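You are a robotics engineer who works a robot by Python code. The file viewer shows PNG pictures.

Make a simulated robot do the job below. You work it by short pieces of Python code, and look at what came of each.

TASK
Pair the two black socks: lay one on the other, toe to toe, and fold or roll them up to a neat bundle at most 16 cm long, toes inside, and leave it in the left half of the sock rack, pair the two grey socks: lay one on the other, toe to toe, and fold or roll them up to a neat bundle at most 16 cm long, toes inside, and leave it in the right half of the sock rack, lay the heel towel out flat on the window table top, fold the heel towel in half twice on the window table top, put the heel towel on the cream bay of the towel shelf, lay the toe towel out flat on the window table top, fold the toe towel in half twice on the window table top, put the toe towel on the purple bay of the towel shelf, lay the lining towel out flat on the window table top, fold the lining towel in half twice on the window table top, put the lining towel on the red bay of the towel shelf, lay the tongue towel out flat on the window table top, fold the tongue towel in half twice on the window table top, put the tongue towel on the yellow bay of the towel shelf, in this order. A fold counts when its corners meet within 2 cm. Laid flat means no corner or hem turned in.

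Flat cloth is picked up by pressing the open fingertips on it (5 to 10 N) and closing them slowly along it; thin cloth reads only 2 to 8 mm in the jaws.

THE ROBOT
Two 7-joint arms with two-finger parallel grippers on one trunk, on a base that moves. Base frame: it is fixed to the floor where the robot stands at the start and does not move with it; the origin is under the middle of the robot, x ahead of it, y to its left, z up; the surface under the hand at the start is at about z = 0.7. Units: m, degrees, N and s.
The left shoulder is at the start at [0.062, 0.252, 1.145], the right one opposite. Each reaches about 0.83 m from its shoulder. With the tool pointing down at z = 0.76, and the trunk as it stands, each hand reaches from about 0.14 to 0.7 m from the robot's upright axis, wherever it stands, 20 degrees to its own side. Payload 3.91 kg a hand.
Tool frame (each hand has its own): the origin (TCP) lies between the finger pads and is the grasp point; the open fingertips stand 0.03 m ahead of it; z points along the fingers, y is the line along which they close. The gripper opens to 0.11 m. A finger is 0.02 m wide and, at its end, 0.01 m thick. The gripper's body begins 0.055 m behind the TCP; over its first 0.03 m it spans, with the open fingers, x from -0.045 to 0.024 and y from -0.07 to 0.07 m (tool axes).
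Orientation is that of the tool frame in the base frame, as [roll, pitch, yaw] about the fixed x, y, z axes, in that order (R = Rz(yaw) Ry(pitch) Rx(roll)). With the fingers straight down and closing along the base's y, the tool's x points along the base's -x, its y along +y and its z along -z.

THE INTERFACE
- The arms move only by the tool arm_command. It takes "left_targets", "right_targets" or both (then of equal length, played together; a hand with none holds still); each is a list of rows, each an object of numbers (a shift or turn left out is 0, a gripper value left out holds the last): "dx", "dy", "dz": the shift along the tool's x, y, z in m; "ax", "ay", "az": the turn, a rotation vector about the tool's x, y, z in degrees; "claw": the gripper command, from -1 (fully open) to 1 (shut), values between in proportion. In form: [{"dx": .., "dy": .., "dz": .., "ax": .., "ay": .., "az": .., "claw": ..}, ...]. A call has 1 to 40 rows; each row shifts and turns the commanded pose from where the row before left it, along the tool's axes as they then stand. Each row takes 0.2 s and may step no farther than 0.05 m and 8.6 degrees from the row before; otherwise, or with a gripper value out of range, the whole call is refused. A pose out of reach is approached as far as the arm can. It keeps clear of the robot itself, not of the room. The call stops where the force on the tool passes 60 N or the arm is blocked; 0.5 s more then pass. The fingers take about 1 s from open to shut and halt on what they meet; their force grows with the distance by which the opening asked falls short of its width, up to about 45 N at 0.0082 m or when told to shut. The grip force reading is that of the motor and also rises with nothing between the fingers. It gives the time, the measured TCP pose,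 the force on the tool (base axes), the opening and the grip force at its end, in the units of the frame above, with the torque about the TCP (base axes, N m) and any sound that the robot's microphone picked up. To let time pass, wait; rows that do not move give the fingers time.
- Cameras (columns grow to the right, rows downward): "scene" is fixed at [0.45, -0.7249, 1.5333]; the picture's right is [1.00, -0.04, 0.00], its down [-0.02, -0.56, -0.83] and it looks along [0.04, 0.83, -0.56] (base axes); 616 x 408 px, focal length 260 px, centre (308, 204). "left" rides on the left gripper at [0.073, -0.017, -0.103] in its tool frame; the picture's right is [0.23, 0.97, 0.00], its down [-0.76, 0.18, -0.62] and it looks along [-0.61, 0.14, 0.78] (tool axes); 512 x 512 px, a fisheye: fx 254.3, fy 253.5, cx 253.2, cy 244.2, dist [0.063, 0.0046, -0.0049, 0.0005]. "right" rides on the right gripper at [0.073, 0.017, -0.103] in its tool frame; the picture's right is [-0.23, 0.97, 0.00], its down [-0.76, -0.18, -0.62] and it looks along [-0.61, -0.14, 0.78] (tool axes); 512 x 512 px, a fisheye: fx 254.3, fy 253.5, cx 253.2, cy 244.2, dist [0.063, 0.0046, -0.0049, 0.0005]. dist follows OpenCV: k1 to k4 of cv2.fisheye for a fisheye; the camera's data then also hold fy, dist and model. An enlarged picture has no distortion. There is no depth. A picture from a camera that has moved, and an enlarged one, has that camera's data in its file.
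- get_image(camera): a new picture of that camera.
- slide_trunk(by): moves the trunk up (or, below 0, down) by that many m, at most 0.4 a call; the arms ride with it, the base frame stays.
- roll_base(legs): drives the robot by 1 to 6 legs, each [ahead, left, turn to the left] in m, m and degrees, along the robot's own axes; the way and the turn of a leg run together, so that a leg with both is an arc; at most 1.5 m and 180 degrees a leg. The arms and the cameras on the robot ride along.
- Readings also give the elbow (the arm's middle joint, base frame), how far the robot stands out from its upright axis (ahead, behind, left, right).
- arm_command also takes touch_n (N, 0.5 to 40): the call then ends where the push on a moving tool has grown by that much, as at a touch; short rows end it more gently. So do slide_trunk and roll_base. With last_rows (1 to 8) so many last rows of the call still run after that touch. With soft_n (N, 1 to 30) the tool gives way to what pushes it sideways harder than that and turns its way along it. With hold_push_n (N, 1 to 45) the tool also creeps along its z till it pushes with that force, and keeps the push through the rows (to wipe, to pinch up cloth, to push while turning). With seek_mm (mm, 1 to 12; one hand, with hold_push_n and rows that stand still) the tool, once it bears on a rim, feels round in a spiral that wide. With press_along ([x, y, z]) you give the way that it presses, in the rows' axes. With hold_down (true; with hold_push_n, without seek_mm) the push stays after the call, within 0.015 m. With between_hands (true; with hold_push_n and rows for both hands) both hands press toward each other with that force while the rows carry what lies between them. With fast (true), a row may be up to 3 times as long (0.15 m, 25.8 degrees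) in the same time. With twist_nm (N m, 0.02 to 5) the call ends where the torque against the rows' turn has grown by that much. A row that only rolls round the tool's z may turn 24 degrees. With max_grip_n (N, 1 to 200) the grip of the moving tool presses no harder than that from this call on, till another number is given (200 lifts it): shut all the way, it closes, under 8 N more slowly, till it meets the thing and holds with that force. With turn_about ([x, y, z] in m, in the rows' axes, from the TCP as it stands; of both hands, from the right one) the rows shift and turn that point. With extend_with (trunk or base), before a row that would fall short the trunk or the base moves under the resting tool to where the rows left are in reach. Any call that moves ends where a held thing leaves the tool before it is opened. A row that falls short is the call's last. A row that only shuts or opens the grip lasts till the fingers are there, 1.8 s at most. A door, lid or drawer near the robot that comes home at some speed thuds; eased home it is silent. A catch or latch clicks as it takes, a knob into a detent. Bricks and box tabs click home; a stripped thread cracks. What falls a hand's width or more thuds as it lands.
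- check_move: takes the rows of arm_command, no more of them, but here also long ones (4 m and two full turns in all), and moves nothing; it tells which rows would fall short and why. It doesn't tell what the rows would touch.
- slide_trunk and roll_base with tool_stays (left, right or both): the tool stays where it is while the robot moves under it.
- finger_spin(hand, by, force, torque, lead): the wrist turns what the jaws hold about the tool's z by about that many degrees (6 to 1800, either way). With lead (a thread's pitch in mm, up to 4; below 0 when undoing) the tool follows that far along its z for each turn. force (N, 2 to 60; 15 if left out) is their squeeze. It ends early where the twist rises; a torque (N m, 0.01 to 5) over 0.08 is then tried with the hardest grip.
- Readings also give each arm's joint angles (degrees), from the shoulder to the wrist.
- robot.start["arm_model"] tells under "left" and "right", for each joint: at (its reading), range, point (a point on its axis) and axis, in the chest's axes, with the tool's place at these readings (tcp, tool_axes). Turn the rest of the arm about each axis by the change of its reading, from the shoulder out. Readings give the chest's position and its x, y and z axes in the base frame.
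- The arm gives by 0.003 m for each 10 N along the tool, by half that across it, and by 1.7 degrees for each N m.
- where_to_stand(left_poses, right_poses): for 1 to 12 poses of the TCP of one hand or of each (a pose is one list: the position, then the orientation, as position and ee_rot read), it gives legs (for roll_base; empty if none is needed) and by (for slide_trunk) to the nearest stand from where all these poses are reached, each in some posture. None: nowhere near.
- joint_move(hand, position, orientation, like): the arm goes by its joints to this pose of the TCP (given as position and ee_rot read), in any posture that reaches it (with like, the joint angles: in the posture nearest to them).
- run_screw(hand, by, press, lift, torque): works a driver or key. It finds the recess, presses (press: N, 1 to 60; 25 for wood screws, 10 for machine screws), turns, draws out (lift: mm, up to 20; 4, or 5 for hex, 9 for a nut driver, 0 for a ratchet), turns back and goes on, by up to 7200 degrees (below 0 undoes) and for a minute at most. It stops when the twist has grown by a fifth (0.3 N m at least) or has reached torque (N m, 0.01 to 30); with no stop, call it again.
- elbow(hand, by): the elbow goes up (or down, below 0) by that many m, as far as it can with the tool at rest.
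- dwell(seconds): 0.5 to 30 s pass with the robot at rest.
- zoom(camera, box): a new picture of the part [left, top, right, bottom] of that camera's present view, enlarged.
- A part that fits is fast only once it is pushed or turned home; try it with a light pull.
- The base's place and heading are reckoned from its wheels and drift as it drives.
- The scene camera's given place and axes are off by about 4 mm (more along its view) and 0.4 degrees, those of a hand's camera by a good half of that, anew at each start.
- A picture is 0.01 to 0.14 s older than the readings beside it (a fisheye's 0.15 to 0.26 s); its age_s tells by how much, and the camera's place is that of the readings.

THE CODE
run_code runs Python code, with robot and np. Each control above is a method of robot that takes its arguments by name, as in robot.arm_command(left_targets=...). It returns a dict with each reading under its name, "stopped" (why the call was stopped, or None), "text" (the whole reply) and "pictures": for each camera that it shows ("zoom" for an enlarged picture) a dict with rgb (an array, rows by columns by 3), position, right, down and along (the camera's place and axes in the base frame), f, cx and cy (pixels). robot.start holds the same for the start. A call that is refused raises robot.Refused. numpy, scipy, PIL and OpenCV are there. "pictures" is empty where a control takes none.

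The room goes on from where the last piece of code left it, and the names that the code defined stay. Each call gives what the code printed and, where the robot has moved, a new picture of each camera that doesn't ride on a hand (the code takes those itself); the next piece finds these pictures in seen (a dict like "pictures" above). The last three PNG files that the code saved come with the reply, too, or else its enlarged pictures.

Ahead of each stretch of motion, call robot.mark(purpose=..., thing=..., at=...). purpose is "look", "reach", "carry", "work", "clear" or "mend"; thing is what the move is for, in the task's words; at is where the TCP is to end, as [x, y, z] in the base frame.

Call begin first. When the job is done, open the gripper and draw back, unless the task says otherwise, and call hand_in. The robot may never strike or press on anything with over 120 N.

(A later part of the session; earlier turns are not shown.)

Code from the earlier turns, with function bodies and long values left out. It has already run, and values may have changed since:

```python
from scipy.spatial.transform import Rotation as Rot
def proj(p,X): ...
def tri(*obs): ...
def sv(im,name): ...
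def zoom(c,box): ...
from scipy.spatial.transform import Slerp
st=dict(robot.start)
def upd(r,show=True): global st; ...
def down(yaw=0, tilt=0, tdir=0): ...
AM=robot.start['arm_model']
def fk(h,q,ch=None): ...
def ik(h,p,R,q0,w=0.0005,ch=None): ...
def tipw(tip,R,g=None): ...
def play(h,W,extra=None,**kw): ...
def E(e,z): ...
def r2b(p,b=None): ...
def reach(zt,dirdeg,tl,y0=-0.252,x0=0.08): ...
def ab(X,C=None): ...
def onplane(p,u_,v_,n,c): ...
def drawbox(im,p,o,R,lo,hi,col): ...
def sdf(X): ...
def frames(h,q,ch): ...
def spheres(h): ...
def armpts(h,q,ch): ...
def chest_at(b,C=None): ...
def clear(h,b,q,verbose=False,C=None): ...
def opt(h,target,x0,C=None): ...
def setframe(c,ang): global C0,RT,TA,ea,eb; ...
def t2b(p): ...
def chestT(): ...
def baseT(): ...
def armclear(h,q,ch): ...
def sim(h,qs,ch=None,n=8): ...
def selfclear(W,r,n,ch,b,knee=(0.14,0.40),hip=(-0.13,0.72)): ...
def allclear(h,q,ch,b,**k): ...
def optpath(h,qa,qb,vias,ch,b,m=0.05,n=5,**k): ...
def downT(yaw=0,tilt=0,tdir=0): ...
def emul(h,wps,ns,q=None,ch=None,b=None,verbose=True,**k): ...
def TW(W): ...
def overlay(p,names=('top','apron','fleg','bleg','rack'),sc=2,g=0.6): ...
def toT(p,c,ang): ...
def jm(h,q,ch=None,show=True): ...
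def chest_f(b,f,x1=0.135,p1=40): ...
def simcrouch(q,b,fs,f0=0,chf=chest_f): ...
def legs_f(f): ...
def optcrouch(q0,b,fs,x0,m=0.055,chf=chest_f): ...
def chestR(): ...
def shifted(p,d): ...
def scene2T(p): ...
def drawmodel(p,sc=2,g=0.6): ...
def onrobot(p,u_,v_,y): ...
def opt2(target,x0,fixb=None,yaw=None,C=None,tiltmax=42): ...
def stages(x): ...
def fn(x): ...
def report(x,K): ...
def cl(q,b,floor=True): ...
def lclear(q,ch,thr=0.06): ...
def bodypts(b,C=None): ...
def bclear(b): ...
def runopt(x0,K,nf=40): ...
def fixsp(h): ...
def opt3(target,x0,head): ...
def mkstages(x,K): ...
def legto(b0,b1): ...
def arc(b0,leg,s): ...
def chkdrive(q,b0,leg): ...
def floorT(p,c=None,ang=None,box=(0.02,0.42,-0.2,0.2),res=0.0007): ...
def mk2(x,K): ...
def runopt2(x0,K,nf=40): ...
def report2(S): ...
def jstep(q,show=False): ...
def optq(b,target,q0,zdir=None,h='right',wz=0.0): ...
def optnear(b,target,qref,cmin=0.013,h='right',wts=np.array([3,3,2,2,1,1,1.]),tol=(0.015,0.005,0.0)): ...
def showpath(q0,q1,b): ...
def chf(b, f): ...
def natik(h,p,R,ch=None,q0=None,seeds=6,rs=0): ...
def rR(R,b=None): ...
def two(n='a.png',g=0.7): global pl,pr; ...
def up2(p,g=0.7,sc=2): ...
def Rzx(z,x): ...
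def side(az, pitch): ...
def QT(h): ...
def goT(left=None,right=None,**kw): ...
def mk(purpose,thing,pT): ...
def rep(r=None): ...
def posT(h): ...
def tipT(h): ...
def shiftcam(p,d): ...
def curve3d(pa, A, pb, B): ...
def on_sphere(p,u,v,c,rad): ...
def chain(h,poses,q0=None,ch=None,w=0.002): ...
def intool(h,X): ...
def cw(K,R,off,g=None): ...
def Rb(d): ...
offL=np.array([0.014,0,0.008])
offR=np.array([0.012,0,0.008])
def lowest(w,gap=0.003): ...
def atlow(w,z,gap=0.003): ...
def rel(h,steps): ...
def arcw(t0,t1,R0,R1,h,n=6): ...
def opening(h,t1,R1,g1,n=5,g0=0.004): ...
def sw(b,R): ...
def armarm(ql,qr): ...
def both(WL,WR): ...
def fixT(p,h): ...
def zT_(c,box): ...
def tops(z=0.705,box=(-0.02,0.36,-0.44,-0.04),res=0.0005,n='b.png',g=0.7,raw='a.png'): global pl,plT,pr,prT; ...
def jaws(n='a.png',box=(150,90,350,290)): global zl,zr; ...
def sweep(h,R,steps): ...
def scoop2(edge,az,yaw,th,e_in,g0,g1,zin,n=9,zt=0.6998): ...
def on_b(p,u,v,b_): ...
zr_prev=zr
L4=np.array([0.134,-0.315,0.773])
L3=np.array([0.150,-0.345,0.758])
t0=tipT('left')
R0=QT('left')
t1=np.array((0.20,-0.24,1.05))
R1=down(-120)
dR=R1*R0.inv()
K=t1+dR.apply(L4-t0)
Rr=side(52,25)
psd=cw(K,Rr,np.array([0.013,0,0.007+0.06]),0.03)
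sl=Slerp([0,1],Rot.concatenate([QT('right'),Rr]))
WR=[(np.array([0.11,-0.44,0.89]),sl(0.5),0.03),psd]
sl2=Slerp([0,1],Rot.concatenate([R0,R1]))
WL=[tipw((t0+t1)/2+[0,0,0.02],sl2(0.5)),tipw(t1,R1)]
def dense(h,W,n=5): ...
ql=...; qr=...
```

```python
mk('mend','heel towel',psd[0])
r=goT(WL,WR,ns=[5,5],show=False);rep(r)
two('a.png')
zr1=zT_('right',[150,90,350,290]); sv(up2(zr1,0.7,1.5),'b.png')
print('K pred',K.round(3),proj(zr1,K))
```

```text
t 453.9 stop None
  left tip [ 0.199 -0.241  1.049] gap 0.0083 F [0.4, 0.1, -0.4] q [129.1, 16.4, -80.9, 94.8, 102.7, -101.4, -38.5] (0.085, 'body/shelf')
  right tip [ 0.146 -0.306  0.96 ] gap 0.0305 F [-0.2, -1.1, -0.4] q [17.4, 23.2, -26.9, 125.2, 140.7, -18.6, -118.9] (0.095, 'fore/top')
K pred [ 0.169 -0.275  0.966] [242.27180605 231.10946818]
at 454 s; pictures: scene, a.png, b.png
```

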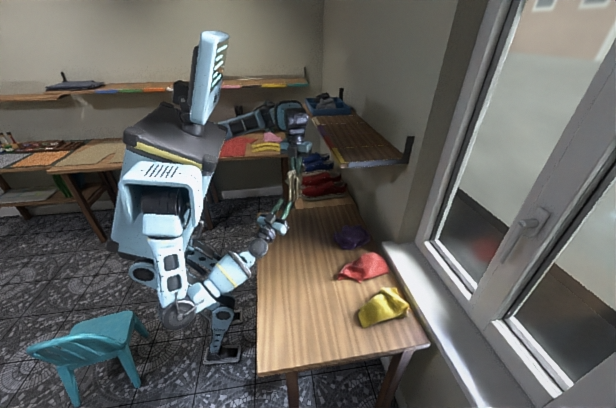

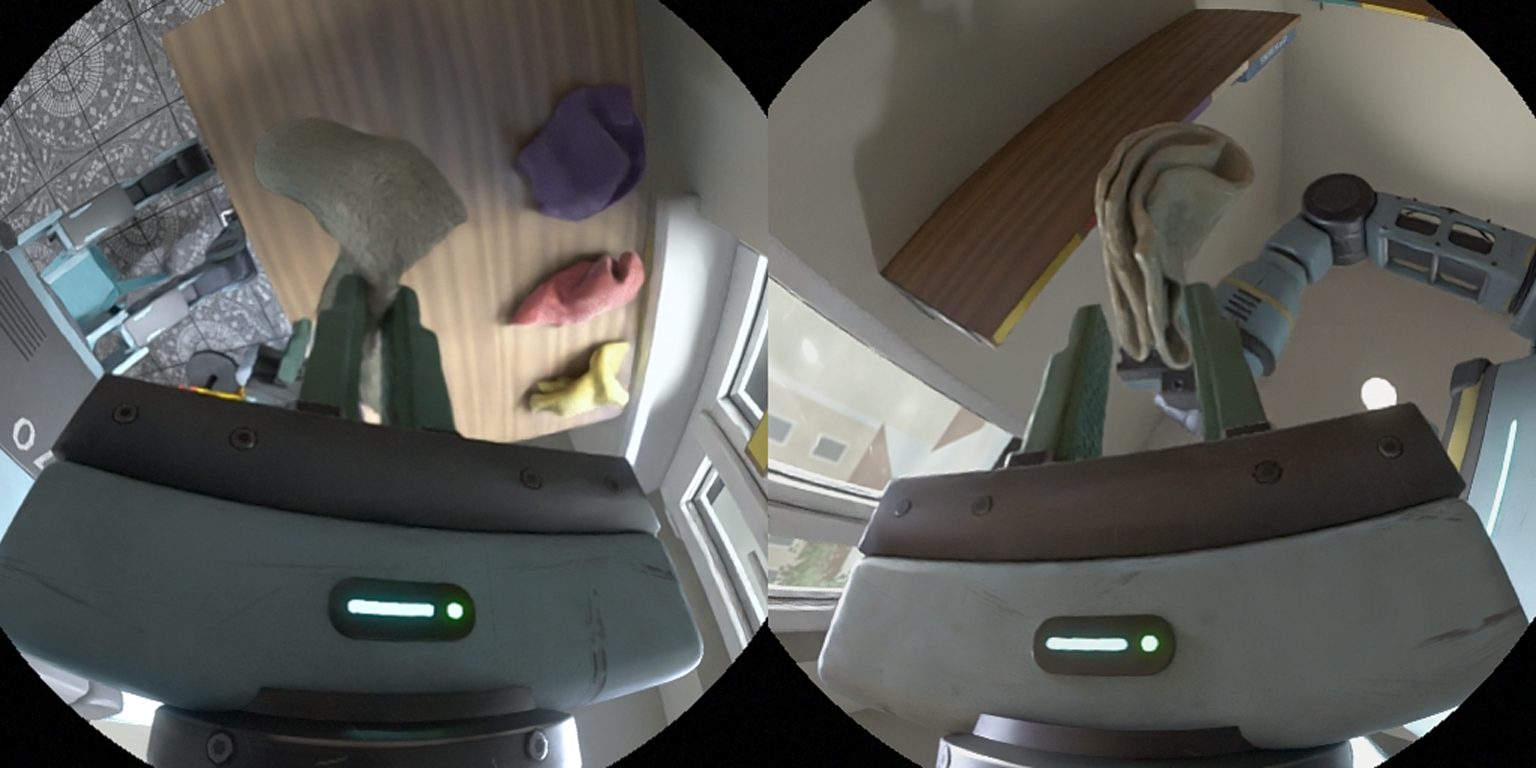

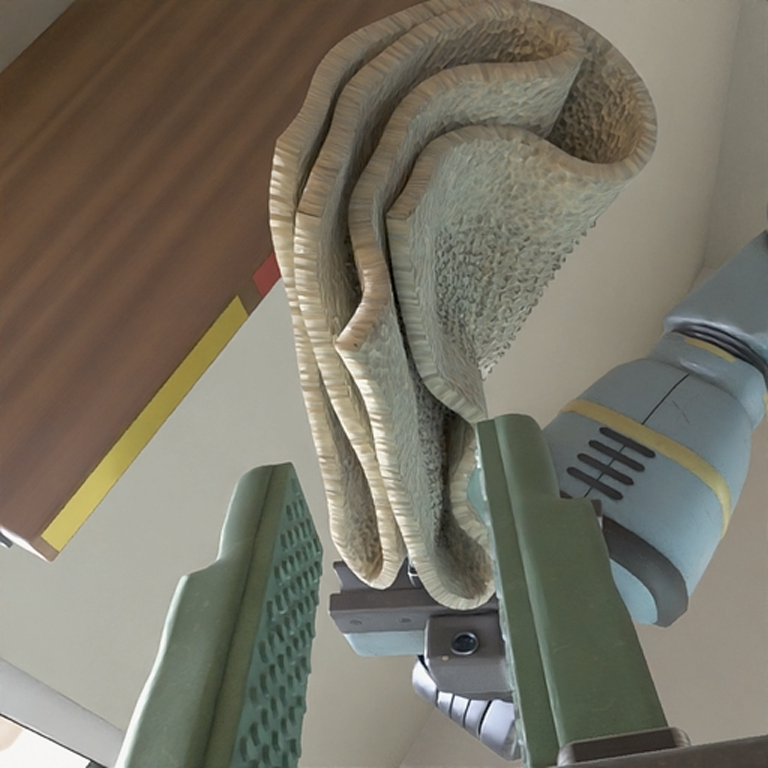

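```python
def movecam(p,t0,R0,t1,R1):
    q=dict(p);dR=R1*R0.inv();q['position']=np.array(t1)+dR.apply(np.array(p['position'])-t0)
    for k in('right','down','along'): q[k]=dR.apply(np.array(p[k]))
    return q
zp=movecam(zr_prev,t0,R0,tipT('left'),QT('left'))
sv(up2(zr_prev,0.7,1.5),'a.png')
dR=QT('left')*R0.inv()
for nm,X in(('L4',L4),('L3',L3)):
    K_=tipT('left')+dR.apply(X-t0);print(nm,K_.round(3),proj(zr1,K_)*1.5,proj(zp,K_)*1.5,intool('right',K_))
zs=zoom('scene',[260,160,330,230]); sv(up2(zs,0.7,1.5),'b.png')
zl1=zT_('left',[150,150,300,300]); sv(up2(zl1,0.6,1.5),'c.png')
```

```text
L4 [ 0.167 -0.275  0.965] [368.54879976 347.30650465] [269.72709937 427.93546951] [0.0112 0.0022 0.0659]
L3 [ 0.166 -0.309  0.95 ] [249.89732936 428.53409461] [135.05165831 304.09861106] [ 0.0135 -0.0179  0.0347]
at 454 s; pictures: a.png, b.png, c.png
```

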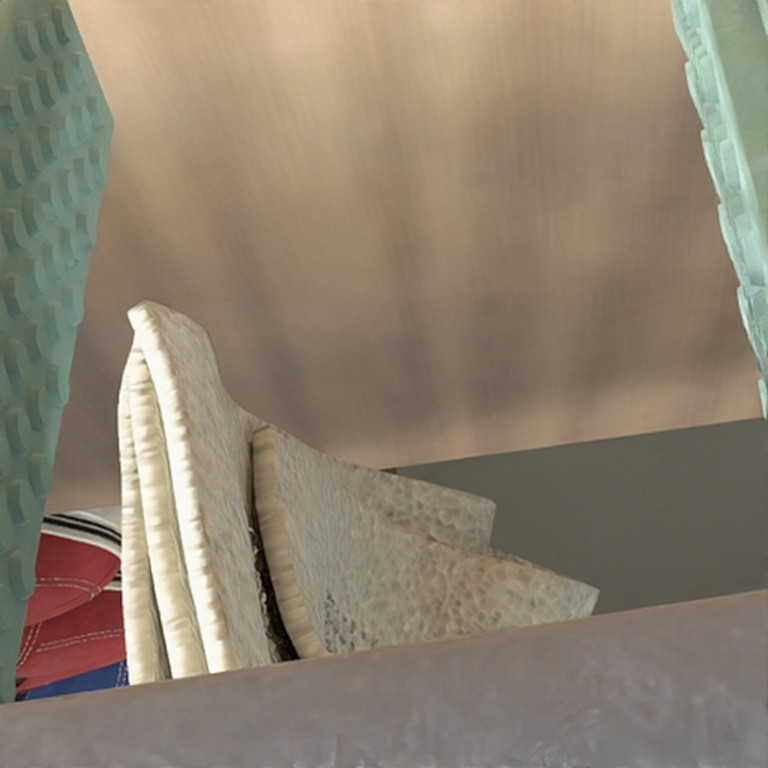

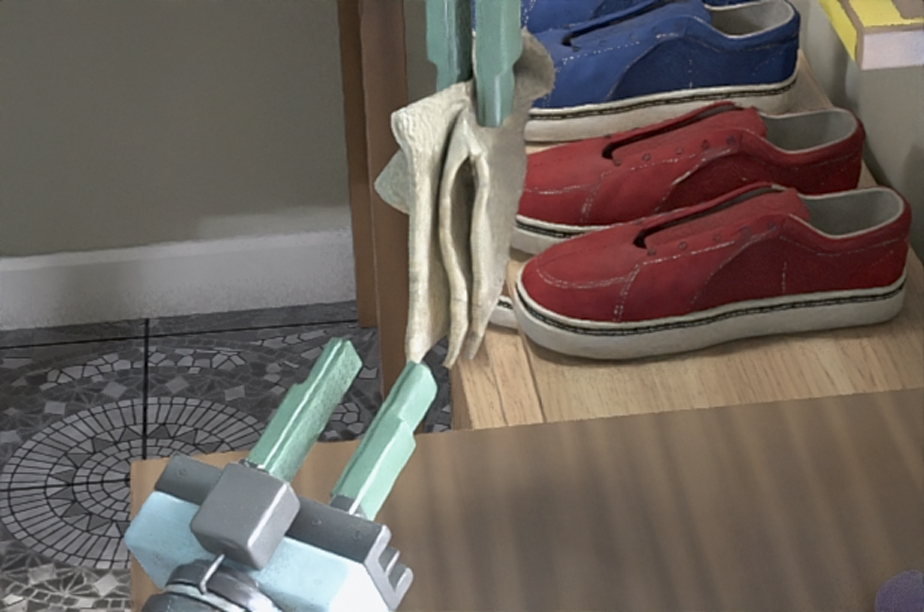

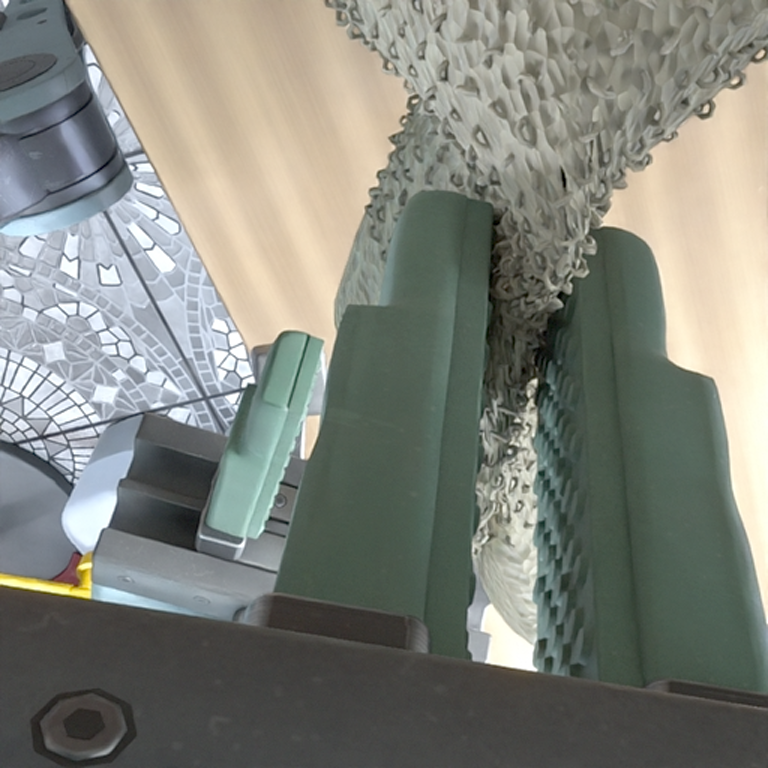

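```python
K3,e=tri((zr1,345/1.5,345/1.5),(zp,136/1.5,310/1.5));print('L3',K3,e,intool('right',K3))
K4,e=tri((zr1,400/1.5,215/1.5),(zp,266/1.5,430/1.5));print('L4',K4,e,intool('right',K4))
K2,e=tri((zr1,312/1.5,217/1.5),(zp,135/1.5,352/1.5));print('L2',K2,e,intool('right',K2))
zsT=scene2T(zs)
for K_ in (K3,K4,K2,tipT('right'),tipT('left')): print(proj(zsT,K_)*1.5)
```

```text
L3 [ 0.1664 -0.294   0.948 ] [0.0096, 0.0096] [ 0.0205 -0.009   0.045 ]
L4 [ 0.1801 -0.2504  0.958 ] [0.0055, 0.0055] [0.0292 0.0074 0.088 ]
L2 [ 0.1882 -0.2712  0.9448] [0.009, 0.009] [ 0.0365 -0.0119  0.0723]
[438.3349985 358.8087473]
[456.03101331 289.7990109 ]
[478.72444292 334.47549911]
[395.21566225 354.30489497]
[487.65324067 107.92129741]
at 454 s; pictures: none, as the robot has not moved
```

```python
zs2=zoom('scene',[280,185,310,215]); sv(up2(zs2,0.7,1.5),'a.png');zs2T=scene2T(zs2)
for nm,a_,b_ in(('L3',(345,345),(415,362)),('L2',(312,217),(450,366)),('L1',(283,155),(472,358))):
    K_,e=tri((zr1,a_[0]/1.5,a_[1]/1.5),(zsT,(b_[0]+13)/1.5,(b_[1]-3)/1.5));print(nm,K_,e,intool('right',K_))
for sy in(-1,1):
    X=posT('right')+QT('right').apply([-0.0,sy*(0.0153+0.004),0.03]);print(proj(zsT,X)*1.5,proj(zs2T,X)*1.5)
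```

```text
L3 [ 0.1601 -0.2892  0.9466] [0.0021, 0.0021] [ 0.0217 -0.001   0.0443]
L2 [ 0.1761 -0.2748  0.9348] [0.0044, 0.0044] [ 0.0413 -0.0047  0.0587]
L1 [ 0.1882 -0.2655  0.9321] [0.0042, 0.0042] [ 0.0499 -0.0084  0.071 ]
[430.80005117 365.73609697] [389.1033092  343.23464484]
[360.15831827 343.04300196] [224.27415418 290.28458937]
at 454 s; pictures: a.png
```

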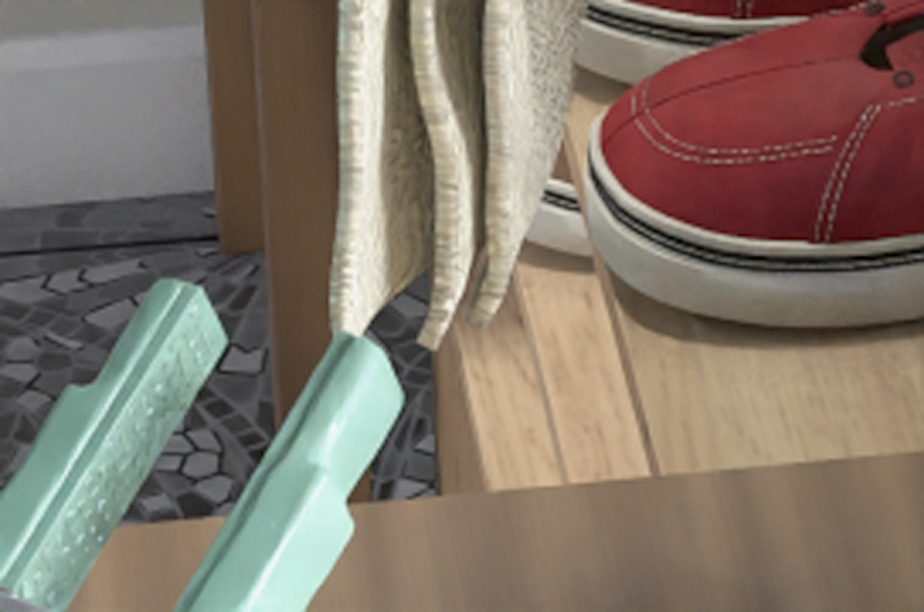

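```python
Rr=QT('right');p1=posT('right')+Rr.apply([0.011,-0.001,0.033])
mk('mend','heel towel',p1)
r=goT(None,[(p1,Rr,0.018)],ns=[3],show=False);rep(r)
zr2=zT_('right',[150,90,350,290]); sv(up2(zr2,0.7,1.5),'b.png')
zs2=zoom('scene',[280,185,310,215]); sv(up2(zs2,0.7,1.5),'a.png')
```

```text
t 455.5 stop None
  left tip [ 0.198 -0.241  1.049] gap 0.0083 F [0.0, -0.2, -0.6] q [129.1, 16.3, -80.9, 94.8, 102.7, -101.4, -38.4] (0.085, 'body/shelf')
  right tip [ 0.168 -0.278  0.965] gap 0.0185 F [-0.1, 0.6, 0.3] q [23.4, 20.1, -31.1, 121.5, 138.2, -15.5, -117.3] (0.086, 'fore/top')
at 456 s; pictures: scene, b.png, a.png
```

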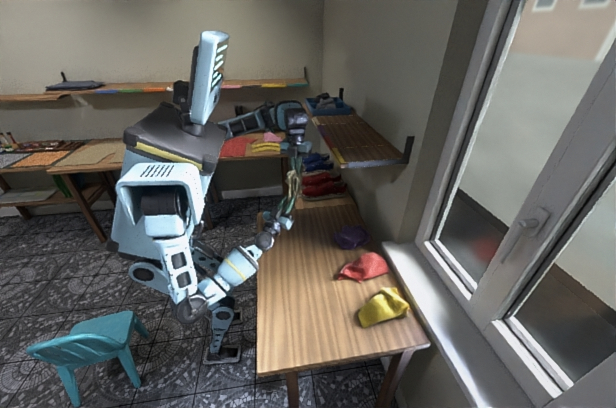

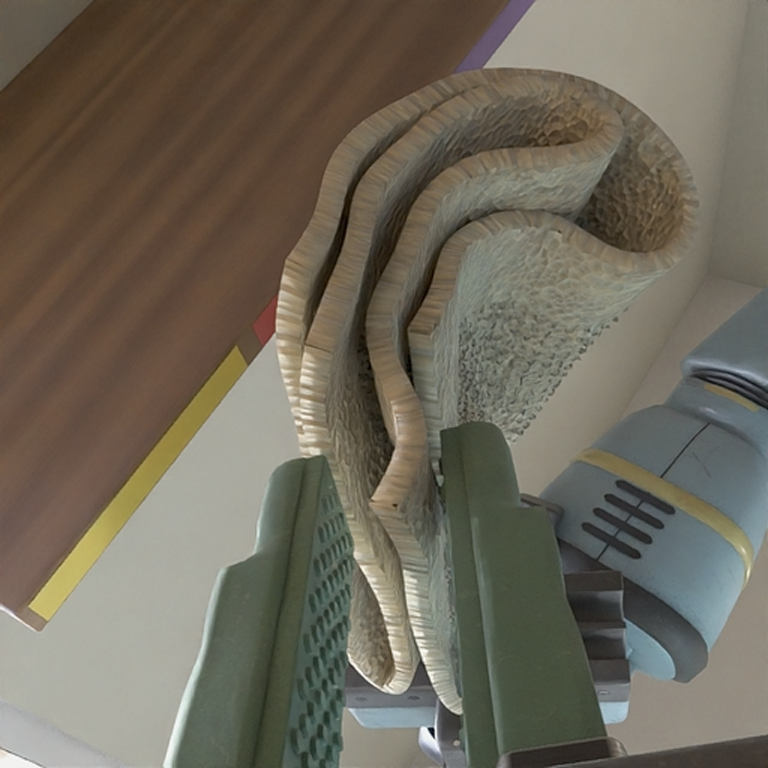

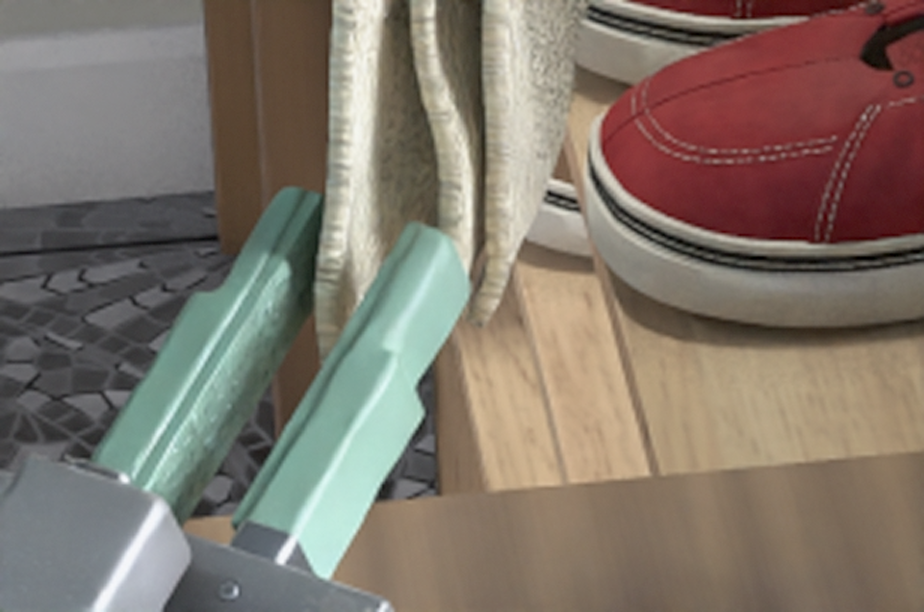

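```python
for nm,a_,b_ in(('L3',(345,345),(385,505)),('L2',(312,217),(318,348)),('L4',(400,218),(420,332))):
    K_,e=tri((zr1,a_[0]/1.5,a_[1]/1.5),(zr2,b_[0]/1.5,b_[1]/1.5));print(nm,K_,e,intool('right',K_))
```

```text
L3 [ 0.1555 -0.2887  0.9455] [0.0016, 0.0016] [0.0106 0.0027 0.0071]
L2 [ 0.1792 -0.2678  0.9429] [0.0005, 0.0005] [ 0.0259 -0.003   0.0343]
L4 [ 0.1772 -0.2459  0.9604] [0.0001, 0.0001] [0.0167 0.0123 0.0561]
at 456 s; pictures: none, as the robot has not moved
```

```python
r=upd(robot.arm_command(right_targets=[dict(claw=1.0)]),False);rep(r)
for tR,Rh in [((0.19,-0.30,1.18),side(70,-50)),((0.2,-0.30,1.18),side(60,-40)),((0.21,-0.29,1.18),side(75,-60)),((0.22,-0.29,1.16),side(90,-60))]:
    chain('right',[tipw(tR,Rh)])
for tL,Rh in [((0.13,-0.19,0.92),side(-55,25)),((0.15,-0.18,0.92),side(-65,25))]:
    chain('left',[tipw(tL,Rh)])
```

```text
t 456.5 stop None
  left tip [ 0.198 -0.241  1.049] gap 0.0083 F [0.7, -0.8, -0.9] q [129.1, 16.3, -80.9, 94.8, 102.7, -101.4, -38.4] (0.085, 'body/shelf')
  right tip [ 0.167 -0.278  0.965] gap 0.0029 F [-0.1, 0.0, -0.5] q [23.3, 20.2, -31.2, 121.6, 138.2, -15.4, -117.3] (0.087, 'fore/top')
right [ 0.183 -0.318  1.203] 0.001 [117.  30. -48. 110.  97. -90.  12.] (0.159, 'finger/shelf')
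right [ 0.189 -0.32   1.199] 0.0 [108.  30. -41. 119.  84. -87.  22.] (0.154, 'finger/shelf')
right [ 0.206 -0.304  1.206] 0.004 [131.  28. -65.  98. 108. -88.   1.] (0.146, 'finger/shelf')
right [ 0.22  -0.305  1.186] 0.003 [133.  28. -73.  92. 116. -85. -20.] (0.12, 'finger/shelf')
left [ 0.114 -0.168  0.907] 0.002 [ 24.  43. -43. 120.  22.  29.   6.] (0.064, 'cam/top')
left [ 0.139 -0.155  0.907] 0.003 [ 33.  46. -45. 114.  10.  36.  28.] (0.07, 'cam/top')
at 457 s; pictures: scene
```

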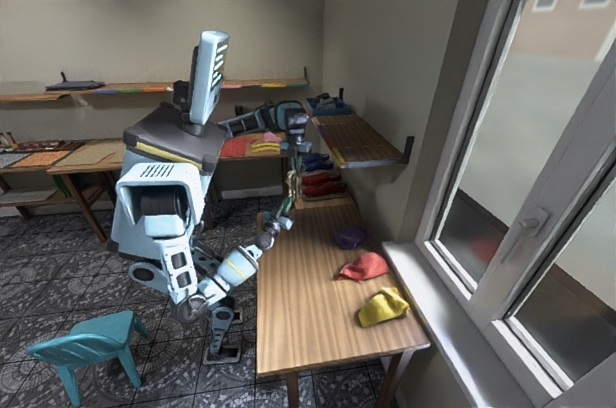

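```python
def sl_(Ra,Rb_,f): return Slerp([0,1],Rot.concatenate([Ra,Rb_]))(f)
def both2(WL,WR,n=3):
    ql=np.array(st['left_joint angles']);qr=np.array(st['right_joint angles']);ch=chestT()
    DL=dense('left',WL,n) if WL else None;DR=dense('right',WR,n) if WR else None
    for i in range(len(DL or DR)):
        e1=e2=0
        if DL: ql,e1=ik('left',DL[i][0],DL[i][1],ql,ch=ch)
        if DR: qr,e2=ik('right',DR[i][0],DR[i][1],qr,ch=ch)
        print(e1,e2,armarm(ql,qr),ql.round().astype(int),armclear('left',ql,ch)[:2],qr.round().astype(int),armclear('right',qr,ch)[:2])
RL0,RR0=QT('left'),QT('right');RL1=side(-58,20);RR1=side(65,-48)
WL=[tipw(tipT('left')+[0,0.015,0.015],RL0,0.06),tipw((0.18,-0.12,1.04),sl_(RL0,RL1,0.35),0.05),tipw((0.12,-0.15,0.93),RL1,0.04)]
WR=[tipw(tipT('right')+[0,-0.005,0.005],RR0),tipw((0.17,-0.31,1.06),sl_(RR0,RR1,0.4)),tipw((0.19,-0.31,1.18),RR1)]
both2(WL,WR);goT(WL,WR,ns=[4,4,6],check=True)
```

```text
0.0 0.0 (0.147, 'finger', 'finger') [ 129   17  -81   95  103 -102  -39] (0.087, 'body/shelf') [  23   20  -31  122  138  -15 -117] (0.088, 'fore/top')
0.0 0.0 (0.153, 'finger', 'finger') [ 130   18  -80   95  104 -102  -39] (0.089, 'body/shelf') [  23   21  -31  122  138  -15 -117] (0.088, 'fore/top')
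0.0 0.0 (0.157, 'finger', 'finger') [ 130   18  -80   96  104 -103  -39] (0.091, 'body/shelf') [  23   21  -31  123  138  -15 -117] (0.09, 'fore/top')
0.0 0.0 (0.154, 'finger', 'finger') [125  32 -75 107 104 -93 -36] (0.094, 'body/shelf') [  40   40  -45  132  149    6 -113] (0.13, 'fore/top')
0.0 0.0 (0.177, 'finger', 'finger') [118  46 -70 116 105 -82 -38] (0.098, 'body/shelf') [  65   54  -61  140  164   20 -109] (0.183, 'finger/shelf')
0.0 0.0 (0.221, 'finger', 'finger') [110  61 -67 122 109 -69 -43] (0.105, 'body/shelf') [ 116   61 -102  143  164   26  -84] (0.173, 'finger/shelf')
0.0 0.0 (0.226, 'finger', 'finger') [ 92  74 -69 132 113 -33 -52] (0.144, 'body/shelf') [ 169   46 -139  140  164   16  -52] (0.16, 'finger/shelf')
0.0 0.0 (0.271, 'finger', 'finger') [ 32  65 -29 134 131 -17 -85] (0.17, 'cam/top') [ 170   46 -124  129  109  -20   14] (0.154, 'finger/shelf')
0.0 0.0 (0.34, 'finger', 'finger') [   6   31  -12  126  142  -33 -112] (0.086, 'cam/top') [ 168   41 -112  114  129  -46   -1] (0.163, 'finger/shelf')
[4, 6, 10] right hand would fall short: row 14, 15, 16, 17, 18, 19, 20 (row 14: joint 1, 5 at its end (1 is at the shoulder); short by 0.01 m and 3.0 degrees; another posture of the arm reaches the last pose; with extend_with the robot looks for a place from which the rows are in reach)
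at 457 s; pictures: scene
```

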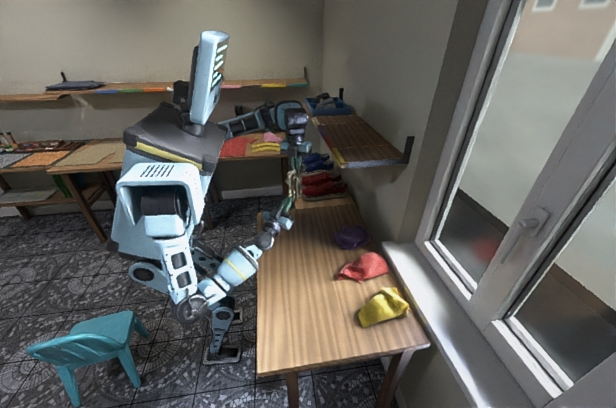

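```python
def jway(h,q1,n,q0=None,g=None):
    q0=np.array(st[h+'_joint angles'] if q0 is None else q0,float);ch=chestT();W=[]
    for i in range(1,n+1):
        p,R_,_=fk(h,q0+(np.array(q1)-q0)*i/n,ch);W.append((p,R_,g))
    return W
RR1=side(68,-48);wR=tipw((0.19,-0.31,1.18),RR1)
q1=natik('right',wR[0],RR1,ch=chestT(),q0=np.array([117,30,-48,110,97,-90,12.]),seeds=1)[0][2];print(q1)
for w in jway('right',q1,5):
    z=w[1].apply([0,0,1]);print((w[0]+0.03*z).round(3),np.degrees([np.arctan2(z[1],z[0]),np.arcsin(z[2])]).round(),w[1].apply([1,0,0]).round(2))
WR=[tipw(tipT('right')+[0,-0.005,0.005],RR0),tipw((0.18,-0.31,1.04),side(72,-10)),wR]
both2(WL,WR);goT(WL,WR,ns=[4,4,6],check=True)
```

```text
[112.  29. -41. 113.  93. -93.  14.]
[ 0.151 -0.245  1.049] [78. 28.] [ 0.22  0.43 -0.88]
[ 0.129 -0.227  1.09 ] [98. 14.] [ 0.14  0.26 -0.96]
[ 0.128 -0.229  1.107] [103.  -9.] [ 0.11 -0.13 -0.99]
[ 0.155 -0.257  1.13 ] [ 95. -32.] [ 0.01 -0.52 -0.85]
[ 0.191 -0.31   1.186] [ 67. -47.] [-0.27 -0.68 -0.68]
0.0 0.0 (0.147, 'finger', 'finger') [ 129   17  -81   95  103 -102  -39] (0.087, 'body/shelf') [  23   20  -31  122  138  -15 -117] (0.088, 'fore/top')
0.0 0.0 (0.153, 'finger', 'finger') [ 130   18  -80   95  104 -102  -39] (0.089, 'body/shelf') [  23   21  -31  122  138  -15 -117] (0.088, 'fore/top')
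0.0 0.0 (0.157, 'finger', 'finger') [ 130   18  -80   96  104 -103  -39] (0.091, 'body/shelf') [  23   21  -31  123  138  -15 -117] (0.09, 'fore/top')
0.0 0.0 (0.158, 'finger', 'finger') [125  32 -75 107 104 -93 -36] (0.094, 'body/shelf') [ 28  23 -24 130  83 -26 -51] (0.107, 'fore/top')
0.0 0.0 (0.184, 'finger', 'finger') [118  46 -70 116 105 -82 -38] (0.098, 'body/shelf') [ 39  28 -21 133  75 -41 -29] (0.125, 'elbow/top')
0.0 0.0 (0.228, 'finger', 'finger') [110  61 -67 122 109 -69 -43] (0.105, 'body/shelf') [ 53  33 -21 131  81 -55 -19] (0.127, 'elbow/top')
0.0 0.0 (0.229, 'finger', 'finger') [ 92  74 -69 132 113 -33 -52] (0.144, 'body/shelf') [ 72  33 -25 131  79 -71  -1] (0.143, 'body/shelf')
0.0 0.0 (0.272, 'finger', 'finger') [ 32  65 -29 134 131 -17 -85] (0.17, 'cam/top') [ 91  30 -30 124  84 -86   9] (0.144, 'finger/shelf')
0.0 0.0 (0.341, 'finger', 'finger') [   6   31  -12  126  142  -33 -112] (0.086, 'cam/top') [ 108   24  -35  113   90 -100   14] (0.161, 'finger/shelf')
[4, 6, 10] every row is in reach
at 457 s; pictures: scene
```

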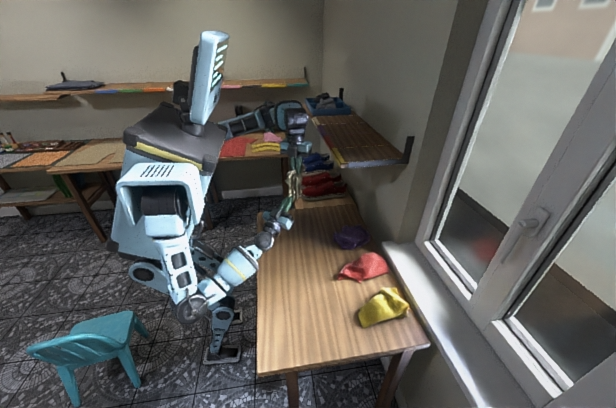

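```python
mk('mend','heel towel',wR[0])
r=goT(WL,WR,ns=[4,4,6],show=False);rep(r)
two('a.png')
zs=zoom('scene',[250,120,350,250]); sv(up2(zs,0.7,1.5),'b.png')
```

```text
t 461.5 stop None
  left tip [ 0.121 -0.15   0.933] gap 0.0399 F [-0.2, 0.4, 0.3] q [8.4, 37.4, -17.8, 126.0, 155.9, -28.1, -124.7] (0.088, 'cam/top')
  right tip [ 0.187 -0.312  1.18 ] gap 0.0029 F [-0.4, -0.3, 0.7] q [169.5, 40.4, -114.8, 113.2, 135.1, -45.7, -8.6] (0.163, 'finger/shelf')
at 463 s; pictures: scene, a.png, b.png
```

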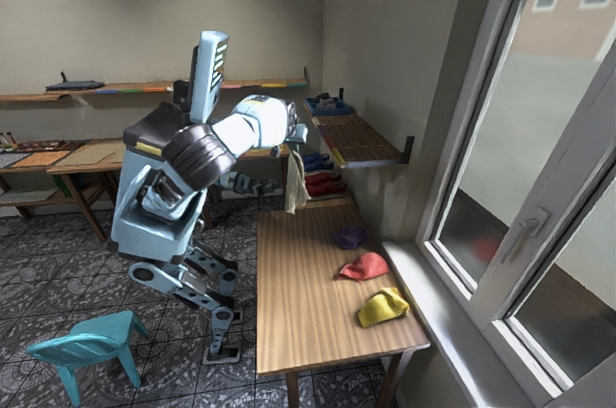

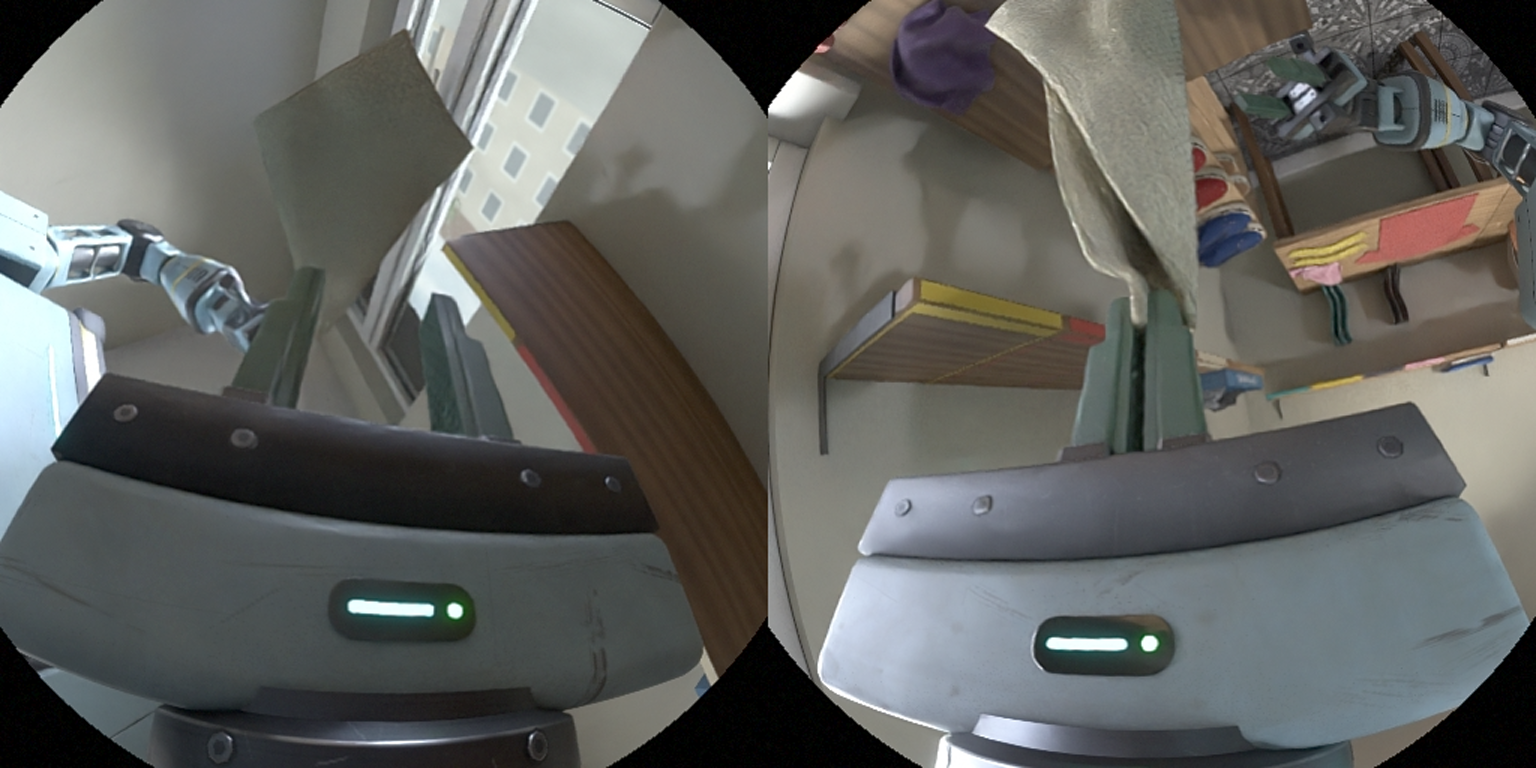

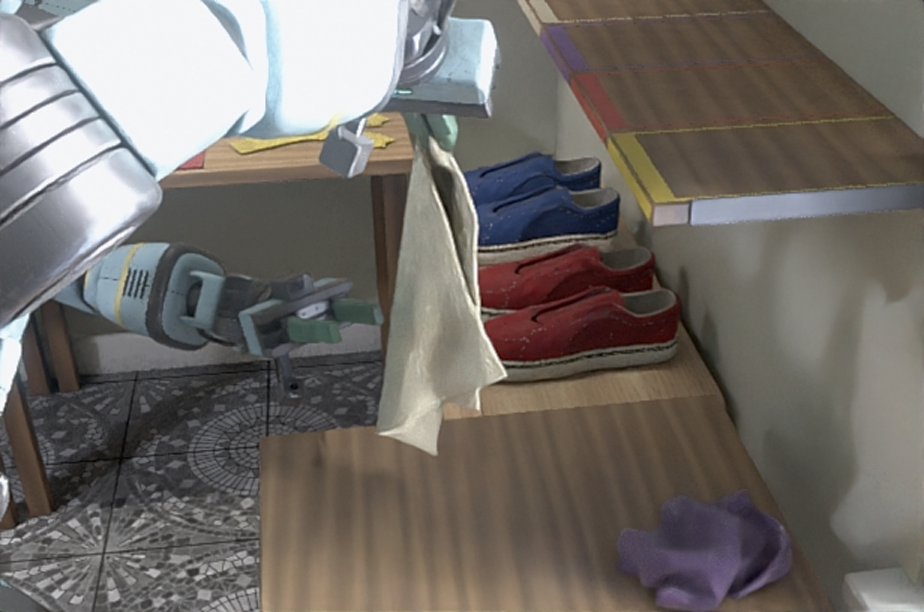

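```python
zs=zoom('scene',[275,165,320,220]);zsT=scene2T(zs); sv(up2(zs,0.7,1.5),'a.png')
zl=zT_('left',[140,0,340,230]);zr=zT_('right',[120,0,330,230]);sv(np.hstack([up2(zl,0.55,sc=1.5),up2(zr,sc=1.5)]),'b.png')
```

```text
at 467 s; pictures: a.png, b.png
```

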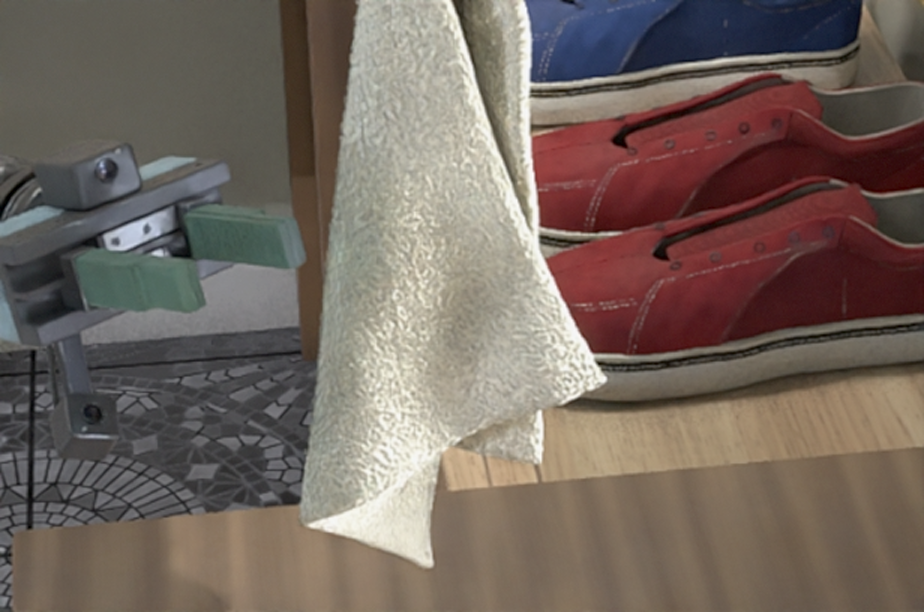

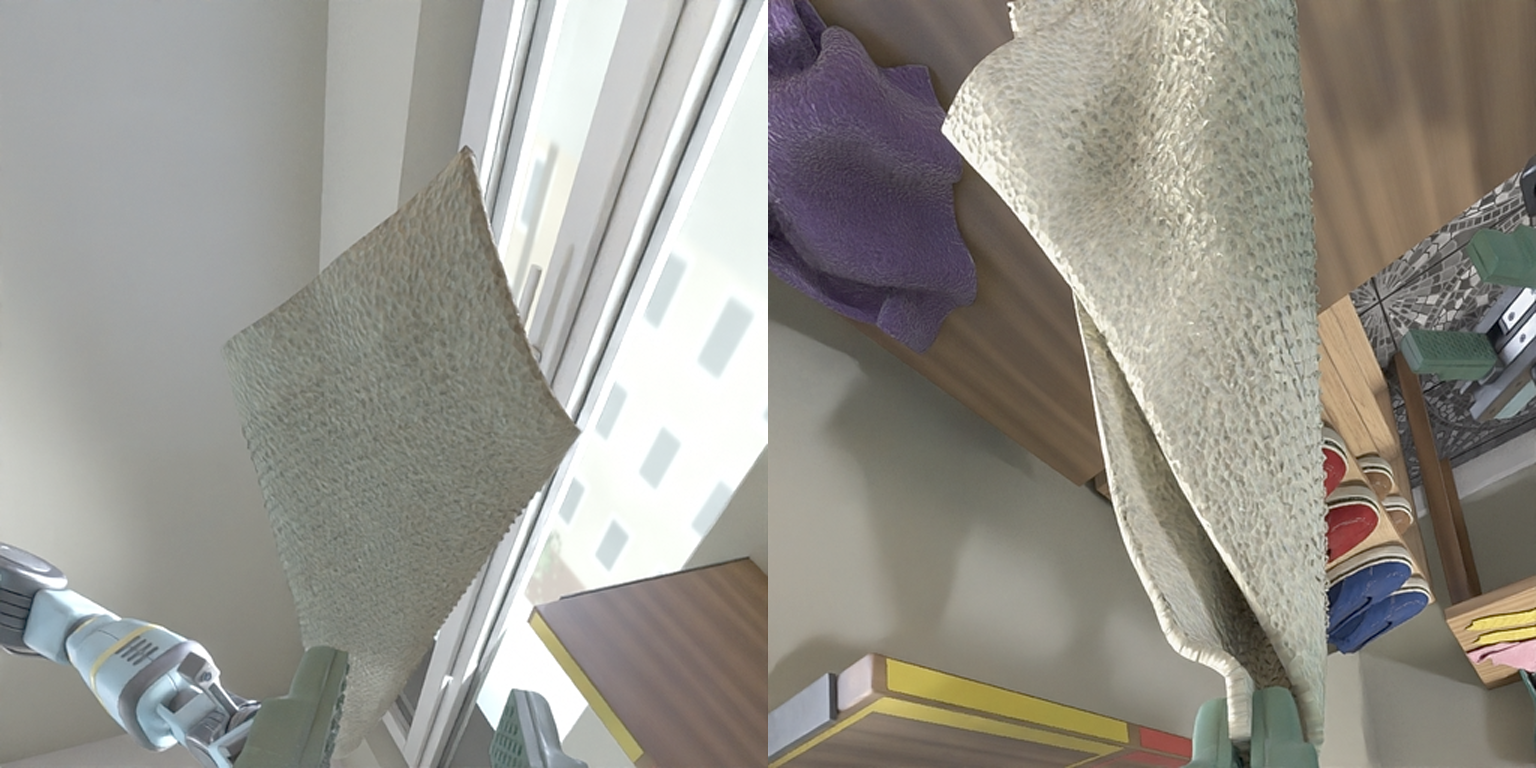

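```python
G=posT('right')+QT('right').apply([0.0106,0,0.007])
def sc(u,v,s=1.5): return (u/s,v/s)
print('left fingertips in scene', [ (proj(zsT,posT('left')+QT('left').apply([0,sy*0.024,0.03]))*1.5).round() for sy in(-1,1)])
dsx,dsy=0,0
for nm,obs in (('B',((zr,)+sc(945-768,130),(zsT,)+sc(605+22,382-5))),('D',((zl,)+sc(468,148),(zsT,)+sc(432+22,568-5))),('fold',((zl,)+sc(225,343),(zsT,)+sc(305+22,522-5))),('E',((zl,)+sc(578,432),(zsT,)+sc(542+22,462-5)))):
    K_,e=tri(*obs);print(nm,K_,e,np.linalg.norm(K_-G).round(3),(proj(zl,K_)*1.5).round(),(proj(zr,K_)*1.5).round())
```

```text
left fingertips in scene [array([208., 271.]), array([303., 231.])]
B [ 0.2352 -0.3569  0.9893] [0.0036, 0.0036] 0.21 [416. 446.] [173. 145.]
D [ 0.1846 -0.2778  0.8593] [0.0004, 0.0004] 0.335 [469. 150.] [411.  16.]
fold [ 0.1322 -0.3522  0.9398] [0.0008, 0.0008] 0.255 [226. 345.] [ 427. -345.]
E [ 0.2322 -0.2512  0.9061] [0.016, 0.016] 0.3 [577. 381.] [382. 243.]
at 467 s; pictures: none, as the robot has not moved
```

```python
RR0=QT('right');tR=tipT('right')
for az_,pit,roll in((68,-48,-150),(75,-45,-160),(85,-45,-170),(60,-45,-150)):
    Rn=side(az_,pit)*Rot.from_euler('z',roll,degrees=True)
    o=natik('right',tipw((0.19,-0.31,1.17),Rn)[0],Rn,ch=chestT(),q0=np.array([140,35,-80,113,110,-70,150.]),seeds=1)[0];print(az_,pit,roll,o,Rn.apply([-0.707,0,0.707]).round(2))
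WR=[tipw(tR+(np.array((0.19,-0.31,1.17))-tR)*f,sl_(RR0,side(75,-45),f)*Rot.from_euler('z',-160*f,degrees=True)) for f in(0.25,0.5,0.75,1)]
both2(None,WR,1);goT(None,WR,ns=[3,3,3,3],check=True)
```

```text
68 -48 -150 (4.229, 4.215, array([ 170.,   38., -125.,  108.,  158.,  -42.,  172.])) [-0.32  0.15 -0.94]
75 -45 -160 (0.478, 0.361, array([ 170.,   40., -121.,  112.,  148.,  -42.,  172.])) [-0.23  0.09 -0.97]
85 -45 -170 (0.152, 0.004, array([ 156.,   43., -105.,  107.,  141.,  -53.,  159.])) [-0.12  0.02 -0.99]
60 -45 -150 (6.095, 6.085, array([ 170.,   40., -127.,  112.,  160.,  -33.,  172.])) [-0.27  0.23 -0.93]
0 0.0 (0.338, 'finger', 'finger') [   8   37  -18  126  156  -28 -125] (0.088, 'cam/top') [ 162   43 -106  113  129  -49  -46] (0.166, 'finger/shelf')
0 0.0 (0.339, 'finger', 'finger') [   8   37  -18  126  156  -28 -125] (0.088, 'cam/top') [155  44 -99 113 125 -53 -85] (0.174, 'finger/shelf')
0 0.0 (0.343, 'finger', 'finger') [   8   37  -18  126  156  -28 -125] (0.088, 'cam/top') [ 148   45  -92  113  122  -56 -125] (0.162, 'finger/shelf')
0 0.0 (0.336, 'finger', 'finger') [   8   37  -18  126  156  -28 -125] (0.088, 'cam/top') [ 142   45  -85  112  120  -58 -166] (0.153, 'finger/shelf')
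[5, 5, 5, 5] every row is in reach
at 468 s; pictures: scene
```

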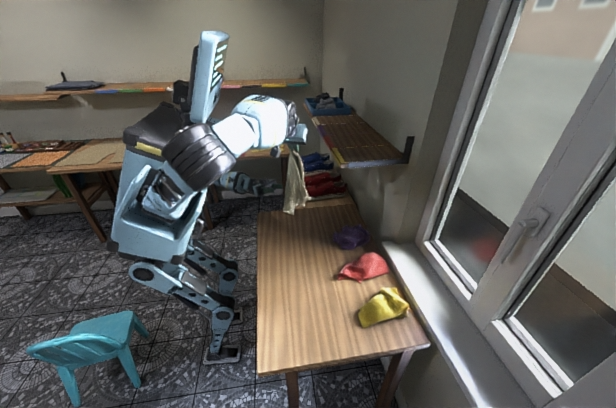

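```python
WR=[tipw(tR+(np.array((0.20,-0.32,1.18))-tR)*f,sl_(RR0,side(75,-45),f)*Rot.from_euler('z',165*f,degrees=True)) for f in(0.25,0.5,0.75,1)]
both2(None,WR,1);goT(None,WR,ns=[3,3,3,3],check=True)
```

```text
0 0.0 (0.347, 'finger', 'finger') [   8   37  -18  126  156  -28 -125] (0.088, 'cam/top') [ 170   41 -117  113  138  -45   28] (0.163, 'finger/shelf')
0 0.0 (0.351, 'finger', 'finger') [   8   37  -18  126  156  -28 -125] (0.088, 'cam/top') [ 170   41 -118  112  141  -45   64] (0.169, 'finger/shelf')
0 0.0 (0.348, 'finger', 'finger') [   8   37  -18  126  156  -28 -125] (0.088, 'cam/top') [ 170   41 -119  111  144  -44  101] (0.163, 'finger/shelf')
0 0.0 (0.349, 'finger', 'finger') [   8   37  -18  126  156  -28 -125] (0.088, 'cam/top') [ 170   41 -120  110  148  -45  137] (0.151, 'finger/shelf')
[5, 5, 5, 5] every row is in reach
at 468 s; pictures: scene
```

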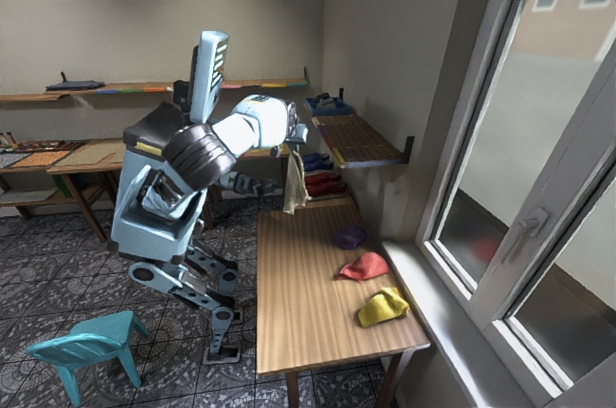

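```python
mk('mend','heel towel',WR[-1][0])
r=goT(None,WR,ns=[3,3,3,3],show=False);rep(r)
two('a.png')
zs=zoom('scene',[250,120,350,250]);zsT=scene2T(zs); sv(up2(zs,0.7,1.5),'b.png')
zl=zT_('left',[130,0,350,240]);sv(up2(zl,0.55,sc=1.5),'c.png')
```

```text
t 472.3 stop None
  left tip [ 0.121 -0.15   0.933] gap 0.0399 F [-0.4, 0.2, 0.1] q [8.6, 37.7, -17.9, 126.2, 155.9, -27.8, -124.5] (0.088, 'cam/top')
  right tip [ 0.201 -0.319  1.18 ] gap 0.0027 F [0.3, 0.0, 0.0] q [154.1, 44.7, -99.4, 109.2, 130.2, -53.4, 150.8] (0.15, 'finger/shelf')
at 475 s; pictures: scene, a.png, b.png, c.png
```

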